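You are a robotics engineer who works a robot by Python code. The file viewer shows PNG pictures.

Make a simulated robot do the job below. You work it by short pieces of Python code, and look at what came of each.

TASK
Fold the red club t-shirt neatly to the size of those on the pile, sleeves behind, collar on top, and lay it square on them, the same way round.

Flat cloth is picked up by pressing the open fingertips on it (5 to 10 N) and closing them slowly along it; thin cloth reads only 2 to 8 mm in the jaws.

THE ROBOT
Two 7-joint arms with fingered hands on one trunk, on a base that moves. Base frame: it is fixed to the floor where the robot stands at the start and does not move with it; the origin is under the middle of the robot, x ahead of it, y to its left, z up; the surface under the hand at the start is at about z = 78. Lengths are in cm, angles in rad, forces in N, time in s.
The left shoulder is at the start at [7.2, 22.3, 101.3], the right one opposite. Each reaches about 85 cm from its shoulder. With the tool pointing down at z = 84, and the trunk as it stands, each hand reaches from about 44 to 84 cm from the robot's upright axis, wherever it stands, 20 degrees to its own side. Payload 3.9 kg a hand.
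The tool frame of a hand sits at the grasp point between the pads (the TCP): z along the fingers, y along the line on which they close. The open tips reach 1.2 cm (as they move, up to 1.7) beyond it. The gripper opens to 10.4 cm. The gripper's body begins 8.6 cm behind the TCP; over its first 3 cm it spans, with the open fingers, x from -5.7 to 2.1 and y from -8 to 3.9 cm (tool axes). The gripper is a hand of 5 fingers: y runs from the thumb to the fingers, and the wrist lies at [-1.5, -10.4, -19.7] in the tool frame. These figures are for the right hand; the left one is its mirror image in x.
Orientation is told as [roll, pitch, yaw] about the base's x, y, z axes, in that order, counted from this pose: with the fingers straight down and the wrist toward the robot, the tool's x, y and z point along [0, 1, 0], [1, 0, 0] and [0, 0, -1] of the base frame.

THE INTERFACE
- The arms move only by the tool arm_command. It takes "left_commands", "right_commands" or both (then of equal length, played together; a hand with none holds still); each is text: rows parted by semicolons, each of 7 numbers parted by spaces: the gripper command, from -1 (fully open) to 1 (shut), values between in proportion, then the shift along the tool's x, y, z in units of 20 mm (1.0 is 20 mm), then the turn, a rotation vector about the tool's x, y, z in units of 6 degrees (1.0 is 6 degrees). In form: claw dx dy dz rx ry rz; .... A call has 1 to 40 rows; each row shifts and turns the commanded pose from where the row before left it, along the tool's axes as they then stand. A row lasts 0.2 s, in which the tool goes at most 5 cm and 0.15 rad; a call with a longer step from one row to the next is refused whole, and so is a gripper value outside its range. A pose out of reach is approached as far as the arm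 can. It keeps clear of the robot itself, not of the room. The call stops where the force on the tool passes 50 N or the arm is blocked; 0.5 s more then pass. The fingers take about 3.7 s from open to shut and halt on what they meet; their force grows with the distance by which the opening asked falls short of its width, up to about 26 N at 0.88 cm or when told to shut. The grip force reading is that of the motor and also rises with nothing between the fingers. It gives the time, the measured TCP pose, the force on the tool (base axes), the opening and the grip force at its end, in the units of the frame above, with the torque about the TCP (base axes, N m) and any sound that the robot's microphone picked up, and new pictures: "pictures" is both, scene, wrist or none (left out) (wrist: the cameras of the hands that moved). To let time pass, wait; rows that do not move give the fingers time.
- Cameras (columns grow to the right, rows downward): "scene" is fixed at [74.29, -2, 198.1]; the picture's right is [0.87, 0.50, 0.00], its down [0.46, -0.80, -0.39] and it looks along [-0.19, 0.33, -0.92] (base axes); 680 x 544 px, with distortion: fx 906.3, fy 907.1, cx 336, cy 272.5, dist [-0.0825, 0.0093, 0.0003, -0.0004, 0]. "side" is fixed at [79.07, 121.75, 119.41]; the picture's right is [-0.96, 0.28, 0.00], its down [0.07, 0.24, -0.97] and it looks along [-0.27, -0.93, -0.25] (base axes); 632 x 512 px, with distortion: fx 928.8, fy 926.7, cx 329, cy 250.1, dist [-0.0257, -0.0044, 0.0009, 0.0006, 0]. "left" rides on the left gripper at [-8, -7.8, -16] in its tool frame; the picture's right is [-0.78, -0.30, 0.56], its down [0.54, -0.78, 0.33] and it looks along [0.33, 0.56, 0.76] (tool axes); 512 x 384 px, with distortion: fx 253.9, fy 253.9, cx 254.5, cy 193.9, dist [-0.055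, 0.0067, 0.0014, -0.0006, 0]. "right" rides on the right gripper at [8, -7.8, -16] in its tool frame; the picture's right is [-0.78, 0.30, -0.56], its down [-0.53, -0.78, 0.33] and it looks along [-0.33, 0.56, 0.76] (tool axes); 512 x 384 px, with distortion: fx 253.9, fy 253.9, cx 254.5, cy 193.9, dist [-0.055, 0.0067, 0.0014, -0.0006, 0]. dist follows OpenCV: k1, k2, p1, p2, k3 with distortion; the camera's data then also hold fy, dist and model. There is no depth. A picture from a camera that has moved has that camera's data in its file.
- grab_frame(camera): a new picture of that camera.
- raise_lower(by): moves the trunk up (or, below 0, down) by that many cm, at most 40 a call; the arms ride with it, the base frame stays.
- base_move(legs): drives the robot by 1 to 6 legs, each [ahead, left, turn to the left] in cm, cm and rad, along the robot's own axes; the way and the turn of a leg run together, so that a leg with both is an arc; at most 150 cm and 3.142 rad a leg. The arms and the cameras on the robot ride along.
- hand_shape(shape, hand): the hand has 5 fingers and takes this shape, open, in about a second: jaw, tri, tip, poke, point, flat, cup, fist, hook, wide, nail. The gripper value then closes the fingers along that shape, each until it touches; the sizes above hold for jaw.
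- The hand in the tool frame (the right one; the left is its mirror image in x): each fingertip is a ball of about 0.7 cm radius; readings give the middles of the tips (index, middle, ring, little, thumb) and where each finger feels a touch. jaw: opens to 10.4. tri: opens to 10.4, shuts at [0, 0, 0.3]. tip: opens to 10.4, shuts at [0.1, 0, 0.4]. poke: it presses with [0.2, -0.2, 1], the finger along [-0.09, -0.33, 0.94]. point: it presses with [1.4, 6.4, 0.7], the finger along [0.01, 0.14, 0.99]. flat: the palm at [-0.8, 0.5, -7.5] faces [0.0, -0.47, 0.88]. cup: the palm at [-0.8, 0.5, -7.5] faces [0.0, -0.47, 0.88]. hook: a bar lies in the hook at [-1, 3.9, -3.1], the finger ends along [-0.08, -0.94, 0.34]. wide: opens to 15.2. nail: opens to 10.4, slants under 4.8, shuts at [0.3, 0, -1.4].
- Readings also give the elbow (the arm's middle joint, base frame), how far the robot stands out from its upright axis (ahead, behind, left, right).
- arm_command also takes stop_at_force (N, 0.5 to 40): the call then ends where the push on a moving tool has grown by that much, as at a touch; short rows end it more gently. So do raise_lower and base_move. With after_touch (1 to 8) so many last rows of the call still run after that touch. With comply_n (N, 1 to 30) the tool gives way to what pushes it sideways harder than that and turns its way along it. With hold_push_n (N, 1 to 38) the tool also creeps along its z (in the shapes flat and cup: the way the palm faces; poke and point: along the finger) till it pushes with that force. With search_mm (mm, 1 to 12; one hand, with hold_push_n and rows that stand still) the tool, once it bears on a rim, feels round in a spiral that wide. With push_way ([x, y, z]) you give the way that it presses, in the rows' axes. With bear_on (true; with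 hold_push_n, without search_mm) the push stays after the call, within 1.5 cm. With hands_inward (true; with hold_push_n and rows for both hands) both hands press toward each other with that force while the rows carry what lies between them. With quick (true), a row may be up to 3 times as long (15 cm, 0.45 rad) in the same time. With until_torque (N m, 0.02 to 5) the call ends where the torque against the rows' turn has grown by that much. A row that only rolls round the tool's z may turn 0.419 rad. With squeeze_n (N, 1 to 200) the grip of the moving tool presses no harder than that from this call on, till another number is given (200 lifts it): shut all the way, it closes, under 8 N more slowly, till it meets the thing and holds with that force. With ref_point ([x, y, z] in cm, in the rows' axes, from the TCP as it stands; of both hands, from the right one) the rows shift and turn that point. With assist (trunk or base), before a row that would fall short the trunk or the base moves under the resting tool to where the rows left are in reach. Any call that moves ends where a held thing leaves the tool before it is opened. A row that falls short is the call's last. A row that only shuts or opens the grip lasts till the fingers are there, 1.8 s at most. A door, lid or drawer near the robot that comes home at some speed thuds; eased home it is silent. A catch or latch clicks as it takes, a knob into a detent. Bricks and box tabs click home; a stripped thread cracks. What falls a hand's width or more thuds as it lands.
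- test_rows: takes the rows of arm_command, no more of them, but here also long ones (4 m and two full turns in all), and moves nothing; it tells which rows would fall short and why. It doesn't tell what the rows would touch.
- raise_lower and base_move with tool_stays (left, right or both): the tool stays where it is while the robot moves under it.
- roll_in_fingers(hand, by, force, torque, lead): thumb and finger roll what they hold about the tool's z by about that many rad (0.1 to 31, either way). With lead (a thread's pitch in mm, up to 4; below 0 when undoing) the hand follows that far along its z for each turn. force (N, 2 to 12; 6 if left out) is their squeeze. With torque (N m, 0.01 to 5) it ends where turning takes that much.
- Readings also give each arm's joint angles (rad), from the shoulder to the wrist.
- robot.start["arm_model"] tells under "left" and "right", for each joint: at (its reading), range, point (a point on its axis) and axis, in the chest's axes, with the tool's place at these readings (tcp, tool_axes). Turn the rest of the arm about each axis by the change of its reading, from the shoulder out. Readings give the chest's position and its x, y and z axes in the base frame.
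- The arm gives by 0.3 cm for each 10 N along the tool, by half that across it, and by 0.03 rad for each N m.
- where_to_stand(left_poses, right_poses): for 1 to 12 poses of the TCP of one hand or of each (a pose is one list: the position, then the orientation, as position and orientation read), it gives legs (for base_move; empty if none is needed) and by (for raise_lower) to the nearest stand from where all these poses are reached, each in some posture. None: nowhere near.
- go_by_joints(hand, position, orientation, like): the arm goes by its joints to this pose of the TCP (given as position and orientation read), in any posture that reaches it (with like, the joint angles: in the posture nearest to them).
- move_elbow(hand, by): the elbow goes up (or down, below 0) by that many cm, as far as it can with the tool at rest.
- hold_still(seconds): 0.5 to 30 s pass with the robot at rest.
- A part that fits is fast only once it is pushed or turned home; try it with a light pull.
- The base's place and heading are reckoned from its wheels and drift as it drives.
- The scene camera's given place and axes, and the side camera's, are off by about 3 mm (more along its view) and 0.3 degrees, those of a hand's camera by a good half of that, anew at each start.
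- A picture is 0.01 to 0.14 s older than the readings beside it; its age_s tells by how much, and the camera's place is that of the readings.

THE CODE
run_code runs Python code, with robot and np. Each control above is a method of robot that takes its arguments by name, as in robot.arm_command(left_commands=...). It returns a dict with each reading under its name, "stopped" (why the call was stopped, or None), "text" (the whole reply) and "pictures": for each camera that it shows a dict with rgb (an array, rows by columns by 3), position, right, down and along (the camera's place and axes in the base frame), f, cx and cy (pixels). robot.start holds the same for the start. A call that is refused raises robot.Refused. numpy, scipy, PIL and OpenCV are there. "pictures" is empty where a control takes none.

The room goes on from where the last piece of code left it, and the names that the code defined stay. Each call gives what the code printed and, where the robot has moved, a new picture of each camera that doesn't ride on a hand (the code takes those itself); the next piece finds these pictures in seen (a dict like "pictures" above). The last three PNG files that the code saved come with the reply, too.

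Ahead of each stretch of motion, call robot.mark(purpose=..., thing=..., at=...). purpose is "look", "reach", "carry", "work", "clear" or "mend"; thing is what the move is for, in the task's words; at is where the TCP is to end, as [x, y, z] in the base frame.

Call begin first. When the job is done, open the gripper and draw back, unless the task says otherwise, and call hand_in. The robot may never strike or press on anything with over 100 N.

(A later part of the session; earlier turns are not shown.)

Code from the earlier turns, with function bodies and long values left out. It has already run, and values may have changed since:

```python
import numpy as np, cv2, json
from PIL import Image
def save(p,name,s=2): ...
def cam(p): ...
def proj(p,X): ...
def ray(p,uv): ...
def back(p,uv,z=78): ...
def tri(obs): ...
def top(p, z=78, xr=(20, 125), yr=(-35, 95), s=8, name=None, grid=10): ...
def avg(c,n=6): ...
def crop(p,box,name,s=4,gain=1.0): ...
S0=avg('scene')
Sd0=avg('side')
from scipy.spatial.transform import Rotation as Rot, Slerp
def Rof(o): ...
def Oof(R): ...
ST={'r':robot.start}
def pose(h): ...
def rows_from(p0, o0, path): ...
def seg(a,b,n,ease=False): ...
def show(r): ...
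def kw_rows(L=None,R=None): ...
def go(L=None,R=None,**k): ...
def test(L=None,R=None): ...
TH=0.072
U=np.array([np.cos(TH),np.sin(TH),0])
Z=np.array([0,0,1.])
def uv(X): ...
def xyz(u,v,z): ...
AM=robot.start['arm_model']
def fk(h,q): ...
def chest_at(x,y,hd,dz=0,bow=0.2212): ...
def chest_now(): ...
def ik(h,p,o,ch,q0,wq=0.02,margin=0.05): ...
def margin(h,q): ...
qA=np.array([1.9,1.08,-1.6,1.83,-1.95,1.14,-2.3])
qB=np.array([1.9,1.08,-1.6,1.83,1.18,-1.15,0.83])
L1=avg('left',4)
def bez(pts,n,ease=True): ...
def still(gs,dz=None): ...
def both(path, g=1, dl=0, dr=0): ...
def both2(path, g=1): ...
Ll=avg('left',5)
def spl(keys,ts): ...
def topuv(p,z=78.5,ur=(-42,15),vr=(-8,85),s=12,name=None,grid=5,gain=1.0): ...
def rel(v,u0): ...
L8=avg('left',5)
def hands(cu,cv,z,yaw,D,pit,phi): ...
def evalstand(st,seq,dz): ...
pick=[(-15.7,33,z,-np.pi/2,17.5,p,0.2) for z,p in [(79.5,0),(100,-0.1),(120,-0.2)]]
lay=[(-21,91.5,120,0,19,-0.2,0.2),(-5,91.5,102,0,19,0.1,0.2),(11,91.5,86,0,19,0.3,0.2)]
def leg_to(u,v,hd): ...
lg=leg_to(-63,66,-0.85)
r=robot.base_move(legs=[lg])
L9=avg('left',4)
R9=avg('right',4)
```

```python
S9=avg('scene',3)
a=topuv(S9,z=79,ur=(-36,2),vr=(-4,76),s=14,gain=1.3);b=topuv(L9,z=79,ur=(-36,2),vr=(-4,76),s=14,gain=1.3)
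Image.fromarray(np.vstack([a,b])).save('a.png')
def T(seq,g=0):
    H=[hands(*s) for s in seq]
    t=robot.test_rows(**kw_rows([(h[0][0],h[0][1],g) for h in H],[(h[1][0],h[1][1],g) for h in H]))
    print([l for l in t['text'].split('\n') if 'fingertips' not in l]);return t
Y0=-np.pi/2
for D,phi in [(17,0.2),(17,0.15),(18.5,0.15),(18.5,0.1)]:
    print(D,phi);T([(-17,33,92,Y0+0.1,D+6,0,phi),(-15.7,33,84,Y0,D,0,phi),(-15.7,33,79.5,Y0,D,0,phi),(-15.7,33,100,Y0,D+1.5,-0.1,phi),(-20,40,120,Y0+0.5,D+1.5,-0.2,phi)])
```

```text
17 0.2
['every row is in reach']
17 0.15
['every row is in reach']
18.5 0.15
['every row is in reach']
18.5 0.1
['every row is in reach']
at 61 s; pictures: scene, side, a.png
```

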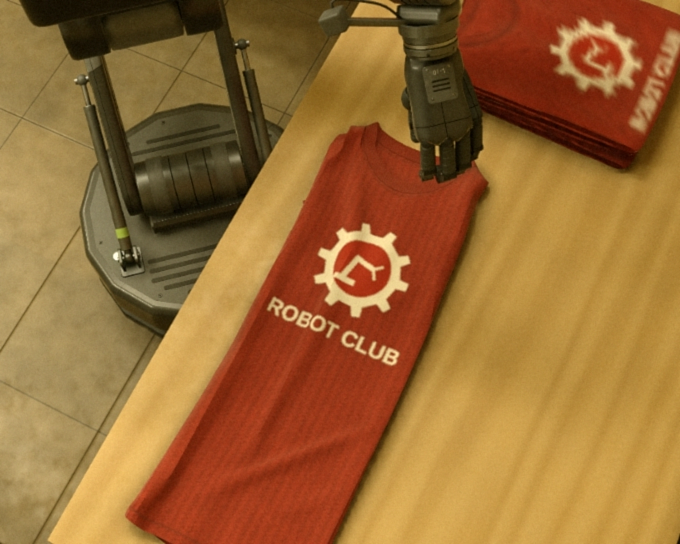

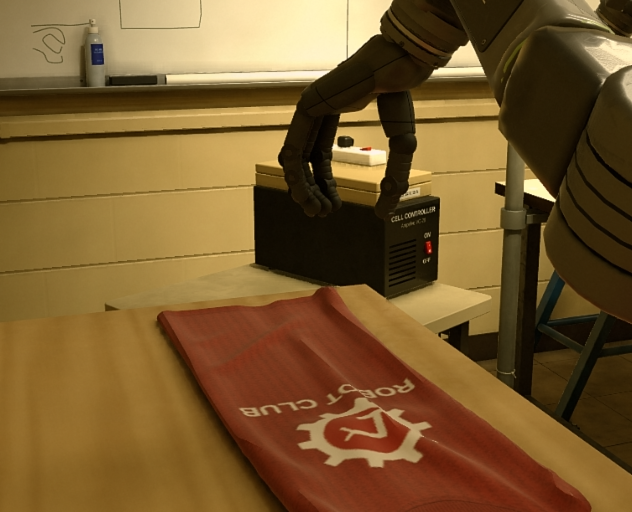

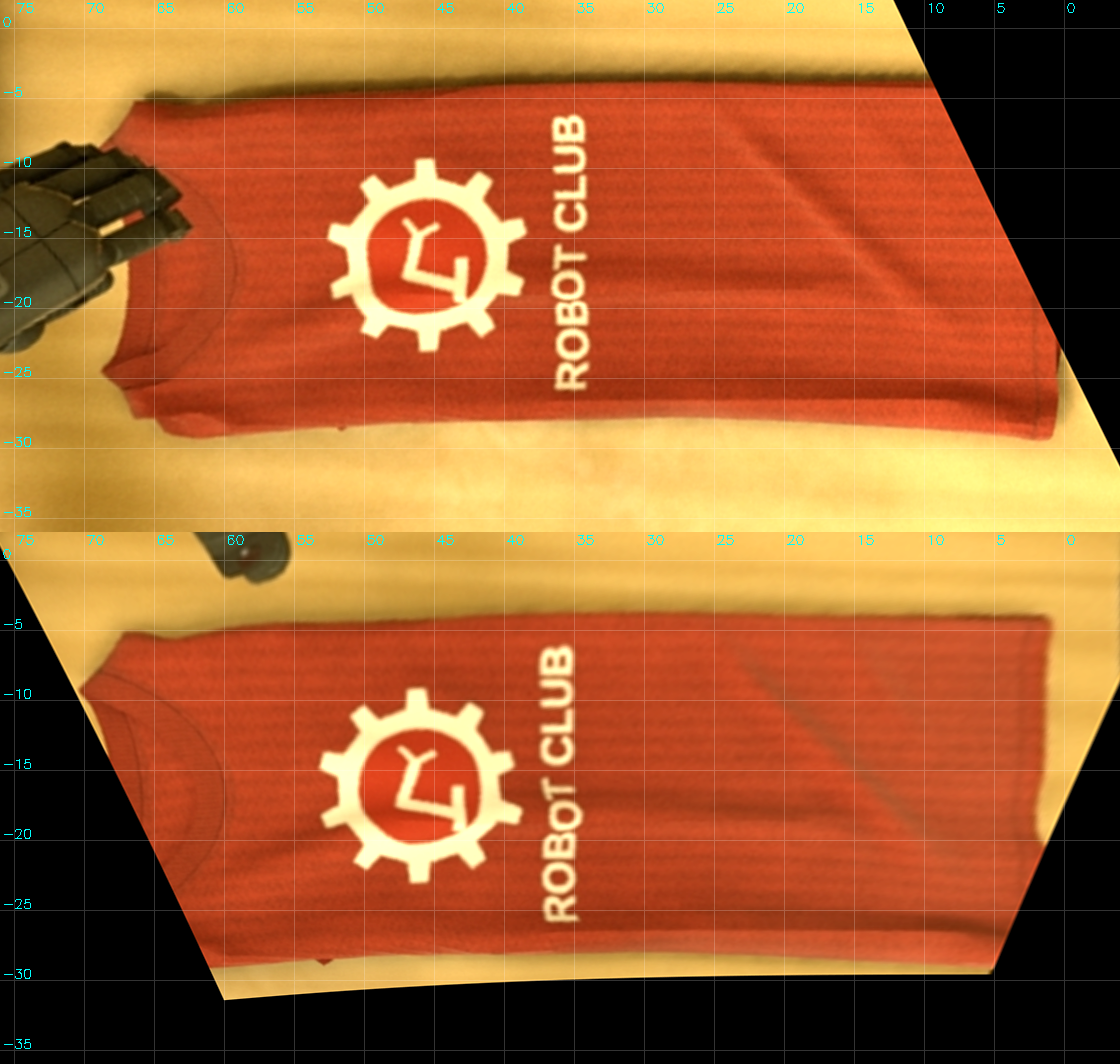

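```python
VM=33.2;g75=1-2*7.5/10.4
def smooth(n): return 0.5-0.5*np.cos(np.pi*np.arange(1,n+1)/n)
def flow(h,ctrl,o1,g,n):
    p0,o0=pose(h);sl=Slerp([0,1],Rot.from_matrix([Rof(o0),Rof(o1)]))
    return [(p,Oof(sl(t).as_matrix()),g) for p,t in zip(bez([p0]+ctrl,n),smooth(n))]
def camdist(Lp,Rp):
    return min(np.linalg.norm(l[0]+Rof(l[1])@[-8,-7.8,-16]-r_[0]-Rof(r_[1])@[8,-7.8,-16]) for l,r_ in zip(Lp,Rp))
(hl,ol),(hr,orr)=hands(-15.6,VM,83,Y0,16.6,-0.02,0.19)
Lp=flow('left',[hl+Z*8+U*3,hl],ol,g75,20);Rp=flow('right',[hr+Z*12-U*6,hr],orr,g75,20)
print(camdist(Lp,Rp));t=test(Lp,Rp)
if 'every row' in t['text']:
    robot.mark(purpose='reach',thing='red club t-shirt',at=[float(x) for x in hr-3*Z])
    r=go(Lp,Rp,pictures='wrist');print([l for l in r['text'].split('\n') if 'reach' in l or 'joint' in l or 'elbow' in l])
    save(r['pictures']['right'],'b.png');save(r['pictures']['left'],'a.png')
```

```text
6.931416877371692
every row is in reach
left fingertips at the last pose, as now bent (base frame): [[62.0, 29.3, 82.7], [63.6, 29.5, 82.4], [65.3, 29.6, 82.4], [67.1, 29.5, 83.3], [62.3, 34.5, 82.6]]
right fingertips at the last pose, as now bent (base frame): [[46.7, 28.2, 82.7], [45.0, 28.1, 82.3], [43.4, 28.0, 82.4], [41.6, 27.5, 83.3], [45.7, 33.2, 82.5]]
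t 65.7 stopped: None
left [62.49, 31.87, 82.96] [-0.192, -0.016, -1.492] F [-0.3, 0.3, -0.2] w 7.31 gf 0.2
right [45.87, 30.65, 82.9] [0.189, -0.019, -1.499] F [-0.4, 0.4, -0.2] w 7.66 gf 0.1
['left_joint angles: [1.066, 0.607, -0.888, 1.107, 1.442, -1.089, -0.405]', 'left_elbow: [51.8, 69.5, 101.1]', 'right_joint angles: [1.356, -0.056, -1.658, 1.4, -2.47, 1.712, -0.906]', 'right_elbow: [15.2, 23.6, 105.9]', "left joints allow a turn about the tool's z of: [0.698, -2.443]", "right joints allow a turn about the tool's z of: [1.222, -2.094]"]
at 66 s; pictures: scene, side, b.png, a.png
```

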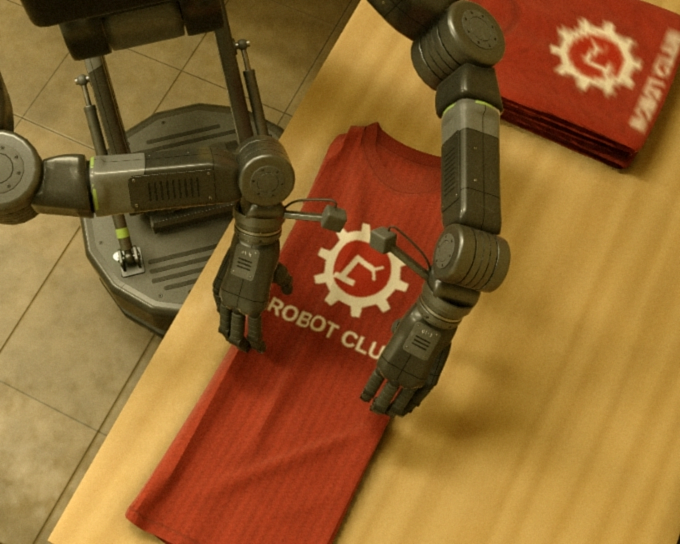

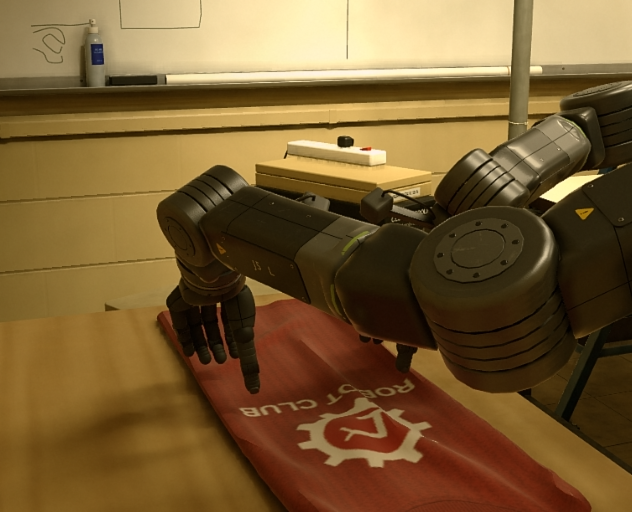

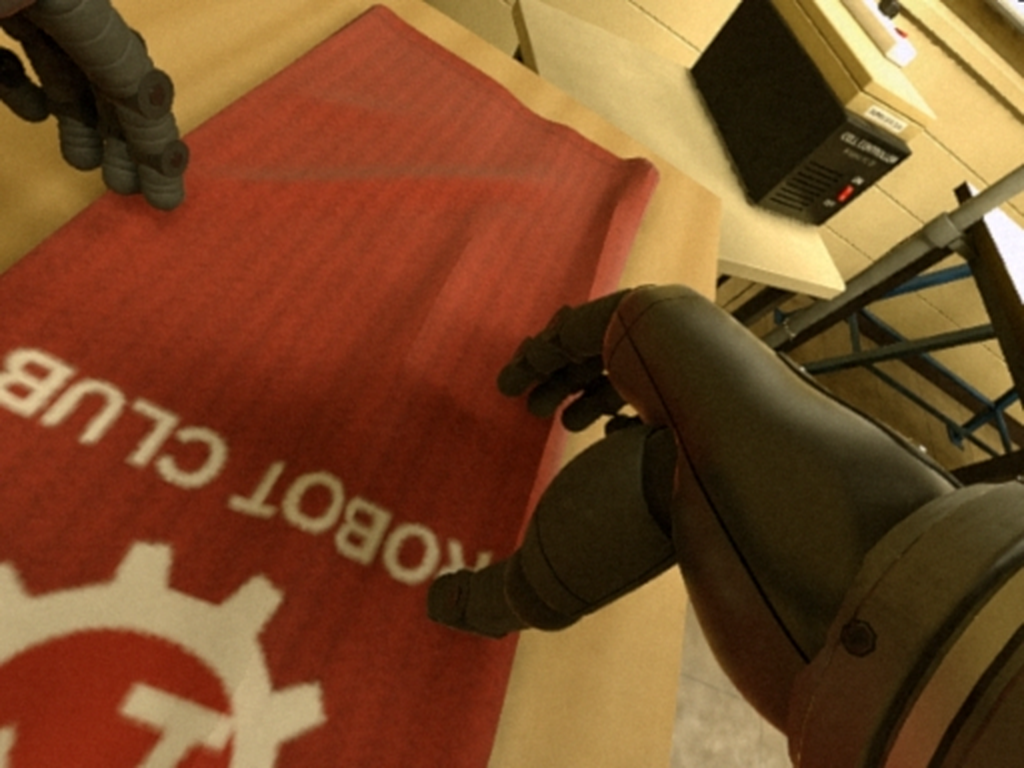

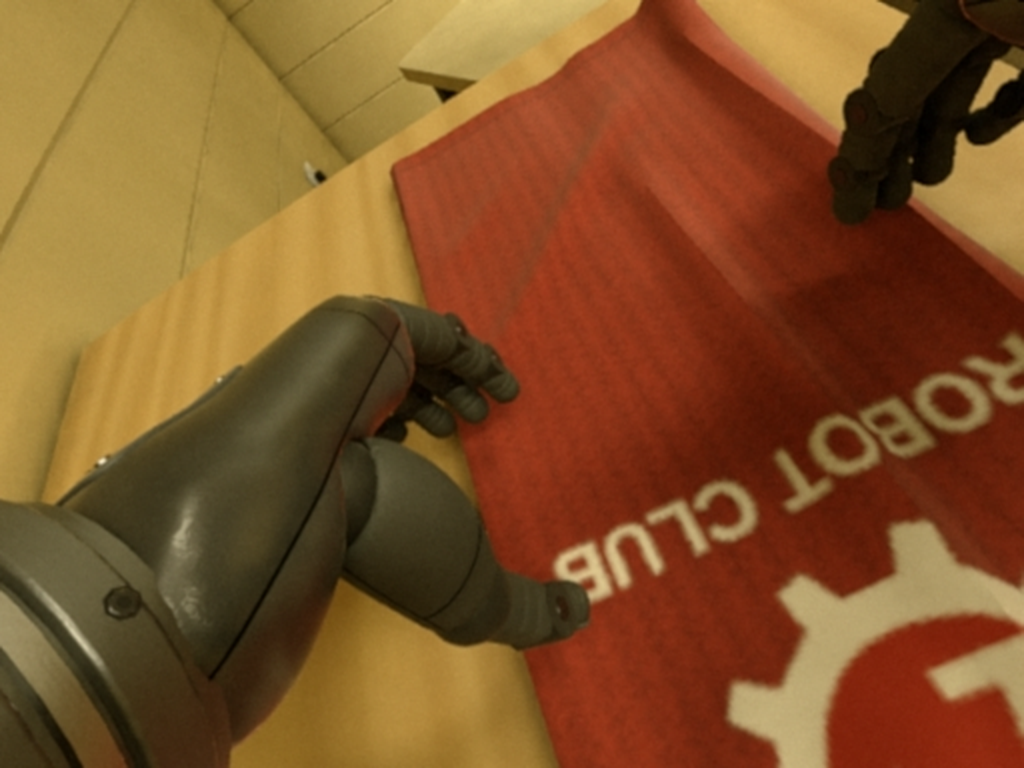

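```python
def hp(seq,g):
    H=[hands(*s) for s in seq];G=g if hasattr(g,'__len__') else [g]*len(H)
    return [(h[0][0],h[0][1],x) for h,x in zip(H,G)],[(h[1][0],h[1][1],x) for h,x in zip(H,G)]
def lin(a,b,n,ease=False):
    a=np.array(a,float);b=np.array(b,float);ts=smooth(n) if ease else np.arange(1,n+1)/n
    return [a+(b-a)*t for t in ts]
s0=(-15.6,VM,83,Y0,16.6,-0.02,0.19);s1=(-15.65,VM,80.3,Y0,17.0,-0.02,0.165);s2=(-15.8,VM,80.2,Y0,19.0,-0.02,0.10)
robot.mark(purpose='reach',thing='red club t-shirt',at=[float(x) for x in hands(*s2)[1][0]])
r=go(*hp(lin(s0,s1,4,True),g75))
r=go(*hp([s1]+lin(s1,s2,6,True)+[s2]*2,g75),hold_push_n=7,pictures='wrist')
print(uv(r['left_position']),uv(r['right_position']),r['left_fingertips'],r['right_fingertips'])
save(r['pictures']['right'],'b.png');save(r['pictures']['left'],'a.png')
S10=avg('scene',3);topuv(S10,z=79,name='c.png',gain=1.3)
```

```text
t 67.0 stopped: None
left [62.46, 31.8, 80.29] [-0.166, -0.023, -1.508] F [-0.3, 0.3, 0.3] w 7.31 gf 0.0
right [45.57, 30.63, 80.33] [0.166, -0.019, -1.499] F [-0.2, -0.1, 0.2] w 7.66 gf 0.1
t 69.4 stopped: None
left [63.11, 31.85, 79.54] [-0.101, -0.024, -1.499] F [-2.8, -0.1, 7.7] w 7.31 gf 1.6
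right [44.7, 30.58, 79.49] [0.1, -0.024, -1.492] F [3.8, 0.7, 8.0] w 7.34 gf 0.1
[-6.57 33.16 79.54] [-25.03  33.22  79.49] [[-0.57, 4.02, 0.43], [1.01, 4.2, 0.46], [2.81, 3.78, -0.03], [4.25, 3.64, -1.05], [-0.32, -4.54, 0.32]] [[0.65, 4.44, 0.42], [-1.18, 4.47, 0.25], [-2.83, 4.41, 0.01], [-4.2, 4.31, -1.33], [0.11, -4.61, 0.26]]
at 69 s; pictures: scene, side, b.png, a.png, c.png
```

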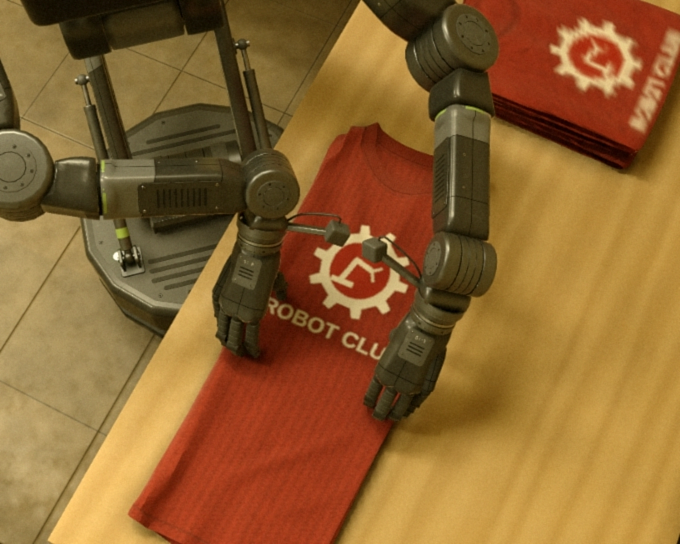

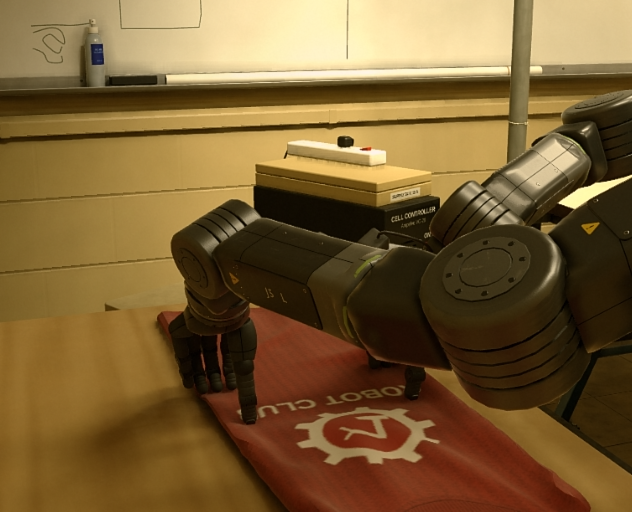

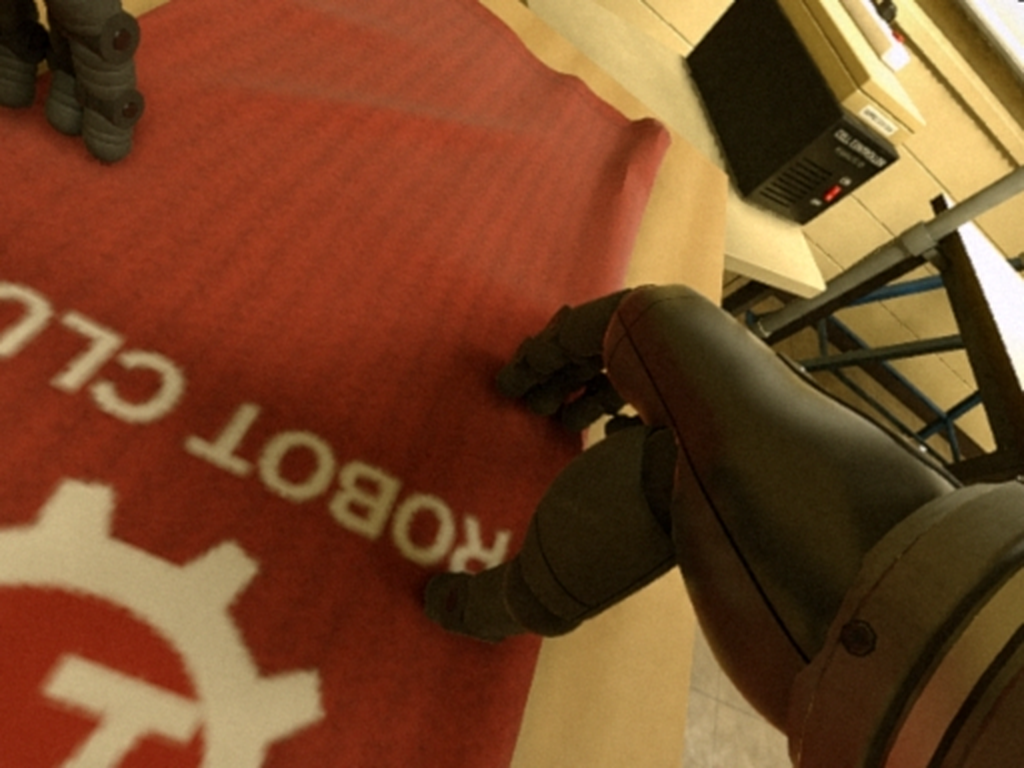

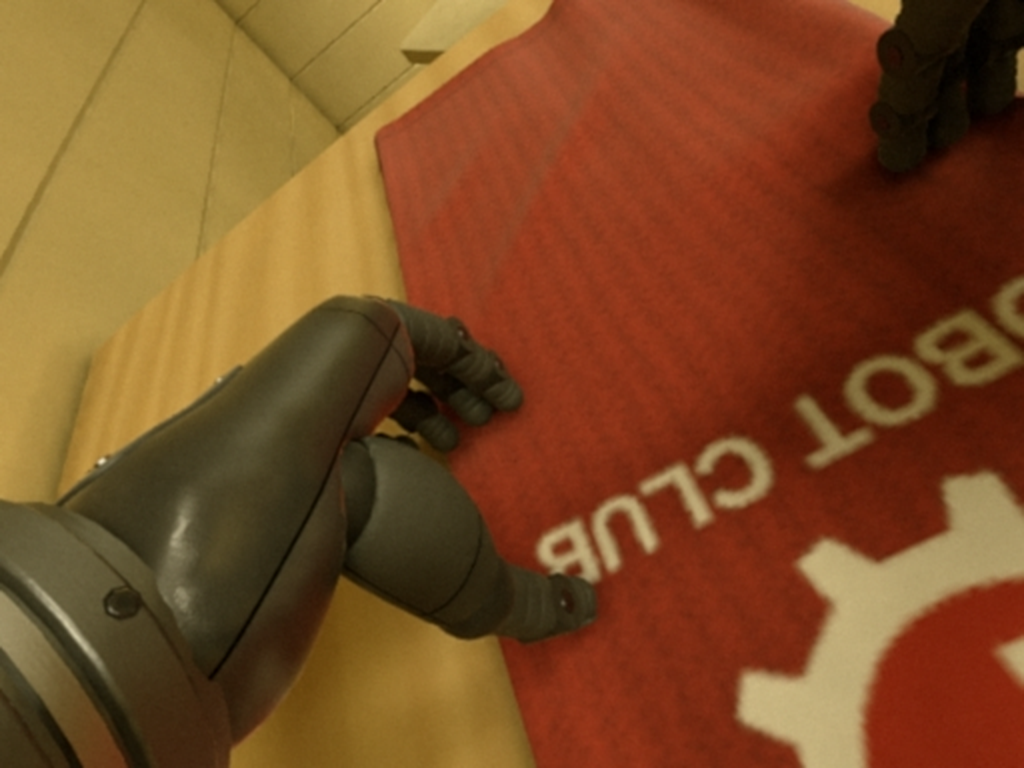

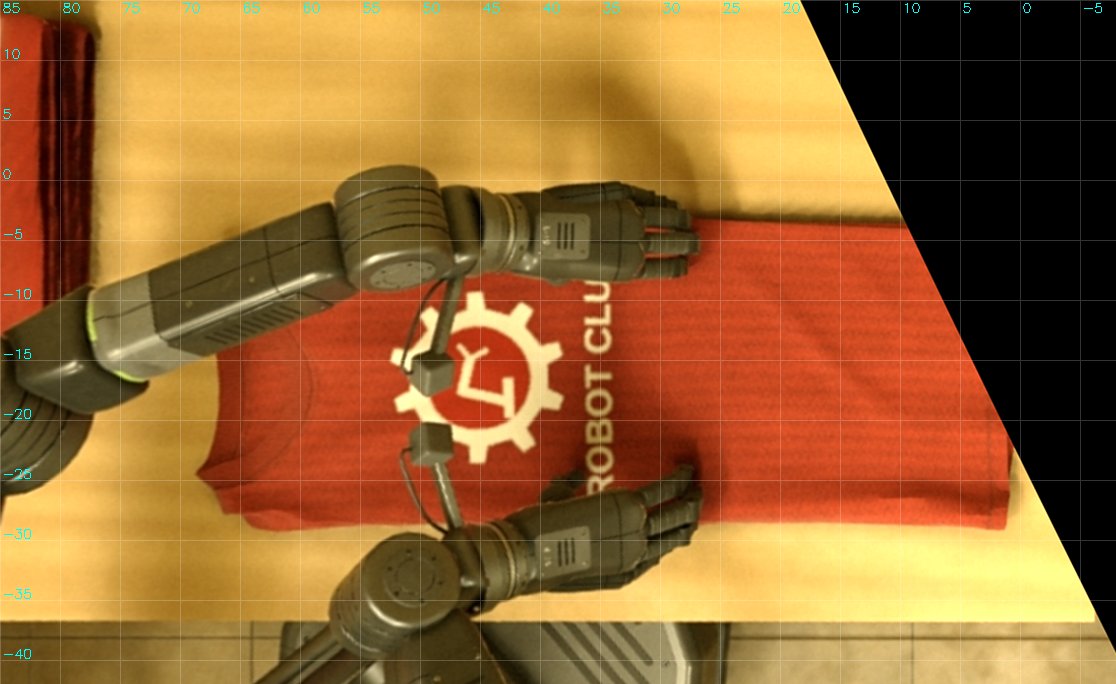

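```python
robot.mark(purpose='reach',thing='red club t-shirt',at=[float(x) for x in pose('right')[0]])
rows=still(list(np.linspace(g75,1,13)[1:])+[1,1])
r=robot.arm_command(left_commands=rows,right_commands=rows,hold_push_n=7,pictures='wrist');show(r)
print(uv(r['left_position']),uv(r['right_position']),r['left_fingertips'],r['right_fingertips'])
save(r['pictures']['right'],'b.png');save(r['pictures']['left'],'a.png')
S11=avg('scene',3);topuv(S11,z=79,name='c.png',gain=1.3)
```

```text
t 75.5 stopped: None
left [63.17, 31.67, 79.51] [-0.099, -0.035, -1.503] F [-2.3, -1.0, 7.9] w 1.16 gf 26.4
right [44.68, 30.46, 79.49] [0.098, -0.03, -1.491] F [2.1, -0.2, 7.2] w 1.18 gf 25.5
[-6.52 32.97 79.51] [-25.05  33.1   79.49] [[-0.63, 1.47, 0.35], [1.18, 1.34, 0.33], [2.7, 1.0, 0.05], [4.3, 1.01, -1.19], [-0.35, -0.54, -0.03]] [[0.38, 1.47, 0.36], [-1.03, 1.39, 0.29], [-2.7, 1.09, 0.14], [-4.34, 1.05, -1.2], [0.09, -0.22, 0.0]]
at 76 s; pictures: scene, side, b.png, a.png, c.png
```

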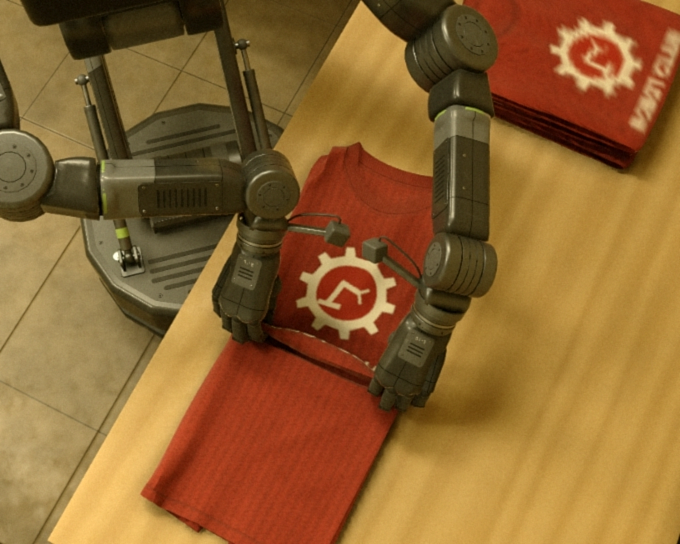

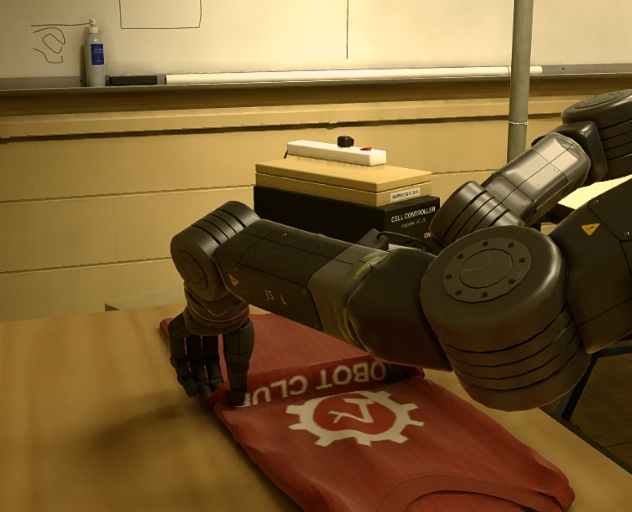

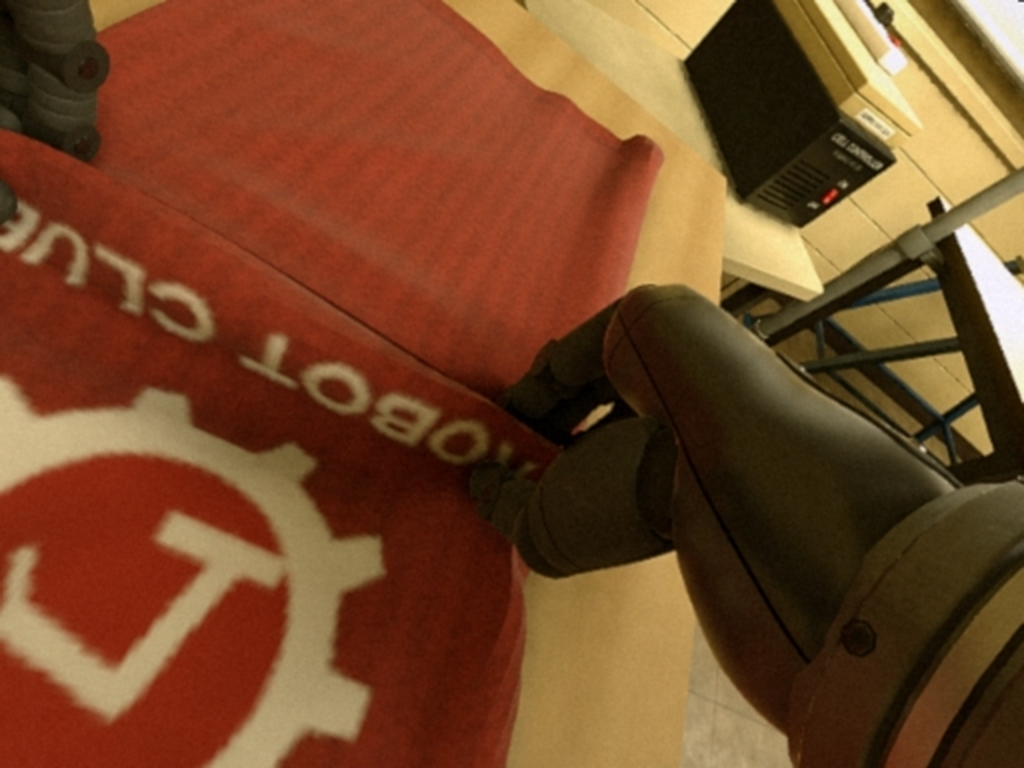

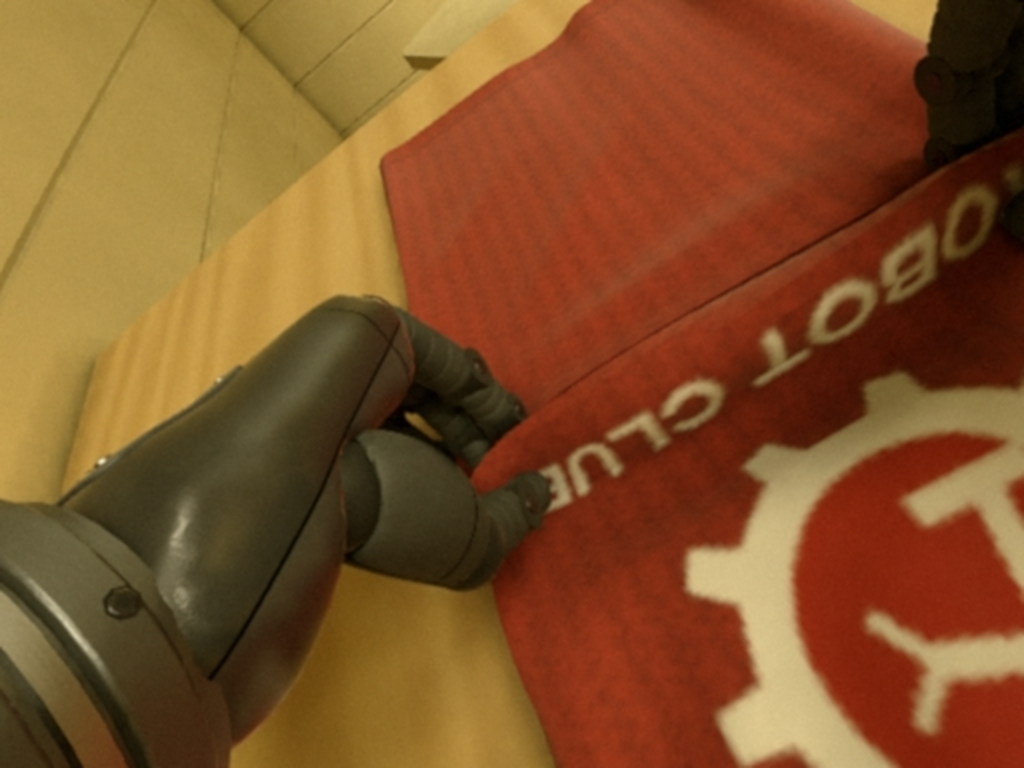

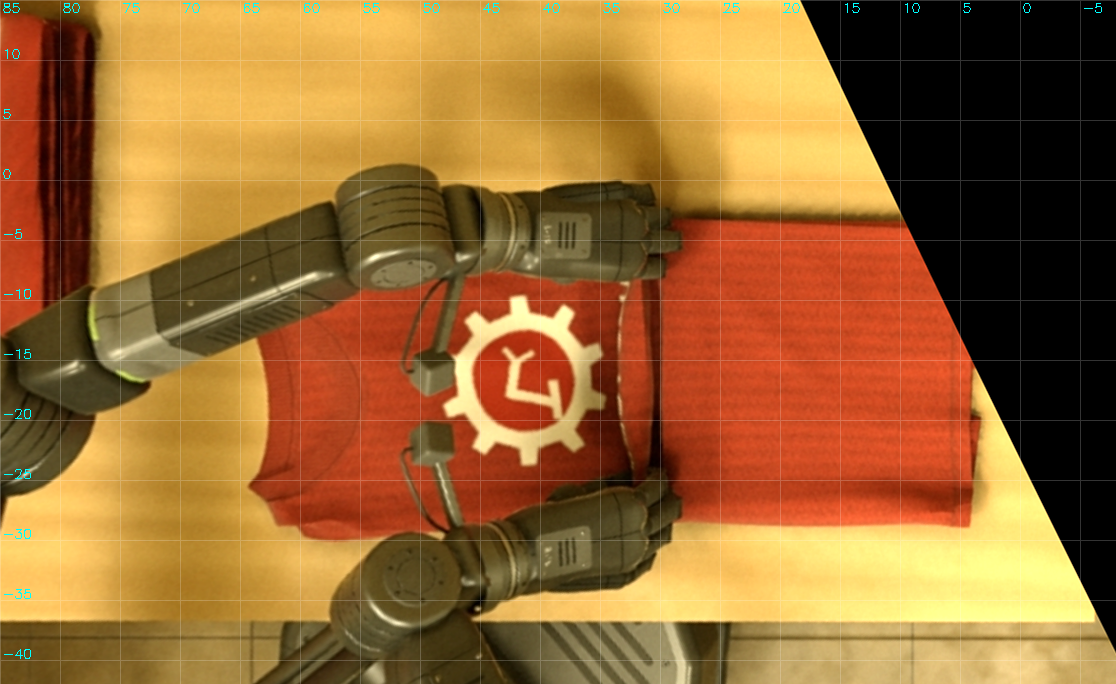

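```python
def chest_at(x,y,hd,dz=0,bow=None):
    t=dz/12;Rz=Rot.from_euler('z',hd).as_matrix()
    return np.array([x,y,0])+Rz@np.array([3.3-4.9*t+1.2*t*(t-1),0.0,102.1+12.85*t]),Rz@Rot.from_euler('y',0.22-0.16*t).as_matrix()
for q in [(548,290),(545,270),(505,205),(490,100)]:
    C,D=ray(Sd0,q);print(q,[(C+D[0]*(y-C[1])/D[0,1]).round(0).tolist() for y in (12,0,-12)])
qB=np.array(ST['r']['left_joint angles']);qA=np.array(ST['r']['right_joint angles'])
lay=[(-22,92.4,119,0,18.5,-0.15,0.11),(-5,92.4,102,0,18.5,0.0,0.11),(11,92.4,86,0,18.5,0.0,0.11),(11,92.4,86,0,18.5,0.3,0.11),(14,92.4,86,0,18.5,0.3,0.11)]
for st in [(-60,82,0.1),(-58,82,0.1),(-58,80,0.15),(-58,86,0.08)]:
  for dz in [12,0,-4]:
    R_=evalstand(st,lay,dz);print(st,dz,' | '.join(' '.join('%.1f/%.2f'%o[:2] for o in R_[h]) for h in R_),[o[2].round(0).tolist() for o in R_['left'][:2]])
for v1 in [42,48,54]:
    print(v1);T([(-15.8,33+(v1-33)*t,79.5+39.5*t,Y0,18.5,-0.03-0.12*t,0.11) for t in (0.25,0.5,0.75,1)],1)
```

```text
(548, 290) [[16.0, 12.0, 81.0], [9.0, 0.0, 77.0], [2.0, -12.0, 73.0]]
(545, 270) [[16.0, 12.0, 84.0], [9.0, 0.0, 81.0], [3.0, -12.0, 77.0]]
(505, 205) [[23.0, 12.0, 94.0], [17.0, 0.0, 91.0], [11.0, -12.0, 88.0]]
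(490, 100) [[26.0, 12.0, 108.0], [20.0, 0.0, 107.0], [14.0, -12.0, 105.0]]
(-60, 82, 0.1) 12 0.0/0.34 0.0/0.75 0.0/0.58 4.4/0.05 7.5/0.05 | 0.0/0.43 0.0/0.74 0.0/0.52 3.3/0.35 6.6/0.35 [[19.0, 127.0, 124.0], [27.0, 123.0, 116.0]]
(-60, 82, 0.1) 0 0.0/0.23 0.0/0.56 0.0/0.83 0.0/0.43 2.3/0.05 | 0.0/0.21 0.0/0.53 0.0/0.69 0.0/0.50 6.8/0.05 [[22.0, 125.0, 118.0], [30.0, 124.0, 111.0]]
(-60, 82, 0.1) -4 0.0/0.14 0.0/0.47 0.0/0.80 0.0/0.56 6.1/0.05 | 0.0/0.12 0.0/0.45 0.0/0.73 0.0/0.56 0.0/0.41 [[24.0, 124.0, 116.0], [31.0, 124.0, 108.0]]
(-58, 82, 0.1) 12 0.0/0.29 0.0/0.74 0.0/0.71 2.7/0.35 5.9/0.35 | 0.0/0.40 0.0/0.72 0.0/0.59 7.2/0.05 3.9/0.05 [[20.0, 128.0, 124.0], [28.0, 124.0, 116.0]]
(-58, 82, 0.1) 0 0.0/0.20 0.0/0.54 0.0/0.87 0.0/0.62 0.1/0.09 | 0.0/0.19 0.0/0.51 0.0/0.73 0.0/0.58 0.0/0.44 [[23.0, 125.0, 119.0], [31.0, 125.0, 111.0]]
(-58, 82, 0.1) -4 0.0/0.11 0.0/0.46 0.0/0.79 0.0/0.56 0.0/0.51 | 0.0/0.10 0.0/0.43 0.0/0.77 0.0/0.62 0.0/0.52 [[25.0, 124.0, 116.0], [32.0, 125.0, 108.0]]
(-58, 80, 0.15) 12 0.0/0.32 0.0/0.75 0.0/0.64 3.4/0.06 6.6/0.06 | 0.0/0.40 0.0/0.70 0.0/0.62 0.2/0.09 3.3/0.05 [[18.0, 126.0, 123.0], [26.0, 122.0, 116.0]]
(-58, 80, 0.15) 0 0.0/0.23 0.0/0.56 0.0/0.84 0.0/0.56 1.4/0.05 | 0.0/0.17 0.0/0.50 0.0/0.76 0.0/0.62 0.0/0.50 [[21.0, 124.0, 118.0], [29.0, 123.0, 110.0]]
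(-58, 80, 0.15) -4 0.0/0.14 0.0/0.48 0.0/0.80 0.0/0.56 0.0/0.25 | 0.0/0.08 0.0/0.41 0.0/0.76 0.0/0.61 0.0/0.57 [[23.0, 123.0, 116.0], [31.0, 123.0, 108.0]]
(-58, 86, 0.08) 12 0.0/0.28 0.0/0.73 0.0/0.68 2.3/0.35 5.5/0.35 | 0.0/0.34 0.0/0.70 0.0/0.66 0.0/0.15 3.7/0.35 [[22.0, 129.0, 127.0], [30.0, 126.0, 117.0]]
(-58, 86, 0.08) 0 0.0/0.21 0.0/0.53 0.0/0.85 0.0/0.62 0.0/0.27 | 0.0/0.18 0.0/0.51 0.0/0.81 0.0/0.65 0.0/0.50 [[25.0, 127.0, 120.0], [33.0, 127.0, 112.0]]
(-58, 86, 0.08) -4 0.0/0.12 0.0/0.45 0.0/0.77 0.0/0.56 0.0/0.55 | 0.0/0.09 0.0/0.43 0.0/0.79 0.0/0.62 0.0/0.59 [[27.0, 126.0, 118.0], [34.0, 127.0, 109.0]]
42
['every row is in reach']
48
["right hand would fall short: row 4 (row 4: the arm would meet the robot's body; short by 6.6 cm and 0.035 rad; no clear posture reaches the last pose from here; it does with the base 7.1 cm ahead and 7.1 to the left; it does with the tool turned by [0.262, 0.017, 0.035] rad about the base axes; with assist the robot looks for a place from which the rows are in reach)"]
54
["right hand would fall short: row 3, 4 (row 3: the arm would meet the robot's body; short by 3.7 cm and 0.017 rad; no clear posture reaches the last pose from here; it does with the base 0.0 cm ahead and 10.0 to the left; it does with the tool turned by [0.524, 0.035, 0.052] rad about the base axes; with assist the robot looks for a place from which the rows are in reach)"]
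at 76 s; pictures: scene, side
```

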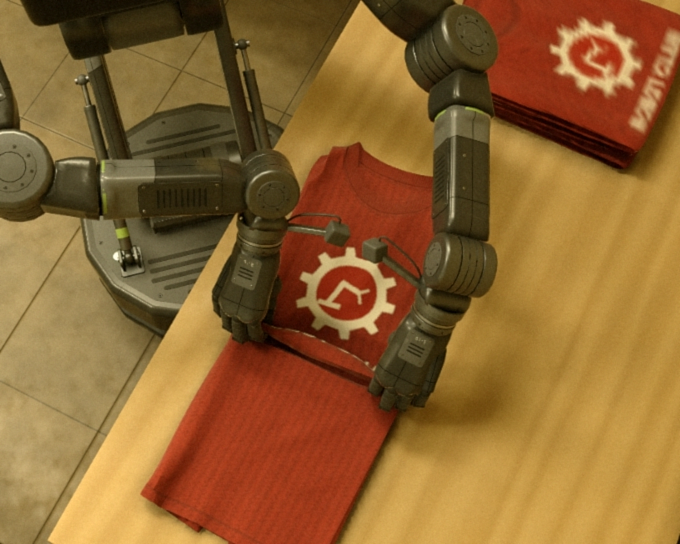

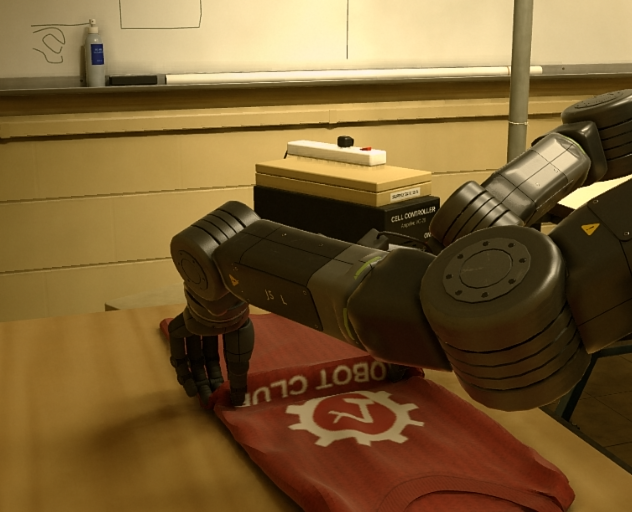

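```python
a0=(-15.8,33.05,79.5,Y0,18.5,-0.03,0.10)
seq=bez([a0,(-15.8,37,86,Y0,18.5,-0.03,0.10),(-15.8,42,98,Y0,18.6,-0.04,0.11),(-15.8,40,116,Y0,18.6,-0.05,0.11)],24)
Lp,Rp=hp(seq,1);t=test(Lp,Rp)
if 'every row' in t['text']:
    robot.mark(purpose='work',thing='red club t-shirt',at=[float(x) for x in Rp[-1][0]])
    r=go(Lp,Rp,pictures='wrist');print([l for l in r['text'].split('\n') if 'reach' in l or 'joint' in l or 'elbow' in l])
    save(r['pictures']['right'],'b.png');save(r['pictures']['left'],'a.png')
```

```text
every row is in reach
left fingertips at the last pose, as now bent (base frame): [[62.1, 37.0, 115.2], [64.0, 37.1, 115.1], [65.6, 37.6, 115.2], [67.2, 37.8, 116.3], [62.4, 38.9, 115.5]]
right fingertips at the last pose, as now bent (base frame): [[44.6, 35.7, 115.3], [43.1, 35.7, 115.3], [41.5, 35.9, 115.3], [39.8, 35.8, 116.4], [44.2, 37.5, 115.6]]
t 81.0 stopped: None
left [62.71, 38.45, 115.54] [-0.113, -0.033, -1.494] F [-0.7, 0.3, -0.8] w 0.7 gf 25.8
right [44.18, 37.21, 115.63] [0.107, -0.044, -1.503] F [0.8, 0.5, -0.6] w 1.08 gf 25.9
['left_joint angles: [1.602, 0.723, -0.778, 1.258, 1.52, -1.646, -0.145]', 'left_elbow: [55.1, 70.7, 115.4]', 'right_joint angles: [2.269, -0.199, -1.644, 1.276, -1.559, 1.854, -1.045]', 'right_elbow: [14.5, 31.0, 133.5]', "left joints allow a turn about the tool's z of: [0.873, -2.443]", "right joints allow a turn about the tool's z of: [0.349, -1.92]"]
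at 81 s; pictures: scene, side, b.png, a.png
```

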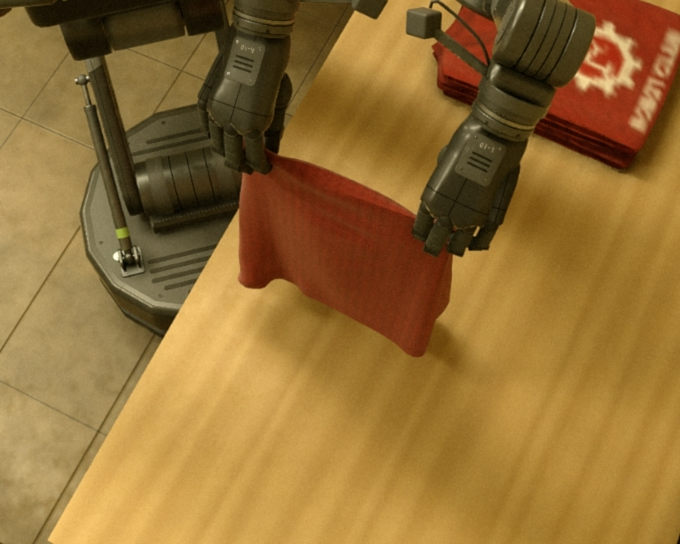

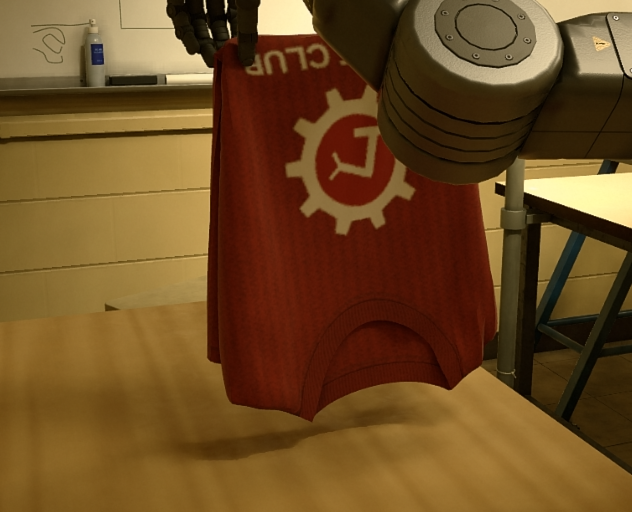

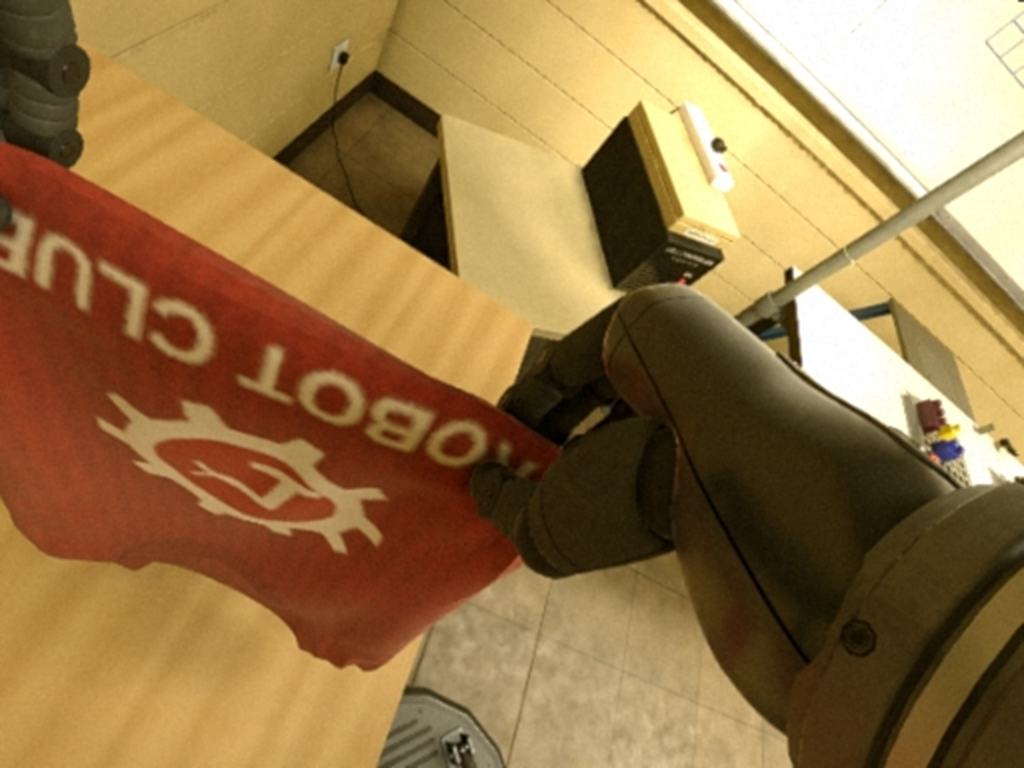

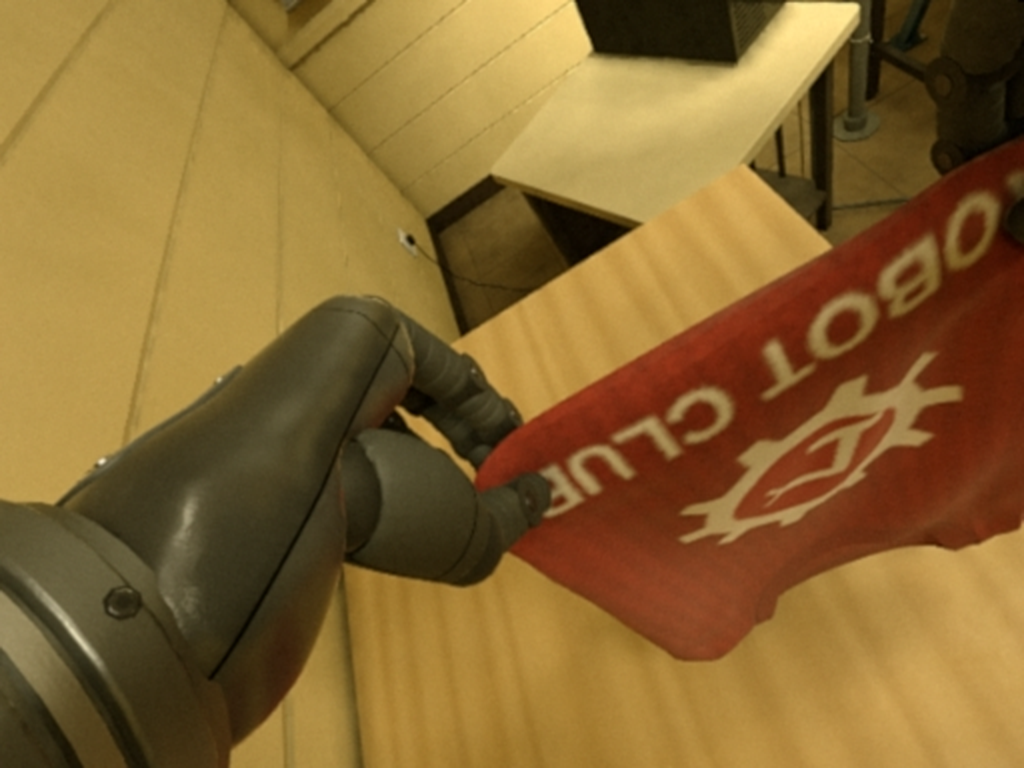

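```python
S12=avg('scene',4);Sd12=avg('side',4);L12=avg('left',4);R12=avg('right',4)
crop(Sd12,(170,20,530,450),'a.png',3,1.9);crop(S12,(200,120,500,380),'b.png',4,1.5)
for nm,obs in [('colF',[(Sd12,(311,421)),(R12,(67,284)),(L12,(385,308))]),('colN',[(Sd12,(450,390)),(R12,(151,323)),(L12,(477,274))]),('hemF',[(Sd12,(209,361)),(S12,(420,356))])]:
    X,e=tri(obs);print(nm,uv(X),np.round(e,2))
print(robot.grab_frame(camera='left')['text'][:200])
# carry pose, relative to the robot, that the drive will bring to the pile's near edge
STAND=(-59,83,0.1)
def rel_to_now(u,v,yaw):
    x,y,h=ST['r']['robot x, y, heading'];ru,rv,_=uv([x,y,0]);hd=h-TH
    d=np.array([u-STAND[0],v-STAND[1]]);a=hd-STAND[2]
    d=np.array([[np.cos(a),-np.sin(a)],[np.sin(a),np.cos(a)]])@d
    return ru+d[0],rv+d[1],yaw+a
cu,cv,cy=rel_to_now(-22,92.4,0);print(cu,cv,cy)
T(lin(seq[-1],(cu,cv,120,cy,18.6,-0.1,0.11),4),1)
```

```text
colF [-10.96  44.48  81.11] [0.09 0.22 0.3 ]
colN [-25.59  45.15  82.42] [0.24 0.15 0.33]
hemF [-3.25 35.31 84.89] [0.05 0.05]
taken
-33.709393447118025 41.0879255823823 -0.966
['every row is in reach']
at 82 s; pictures: scene, side, a.png, b.png
```

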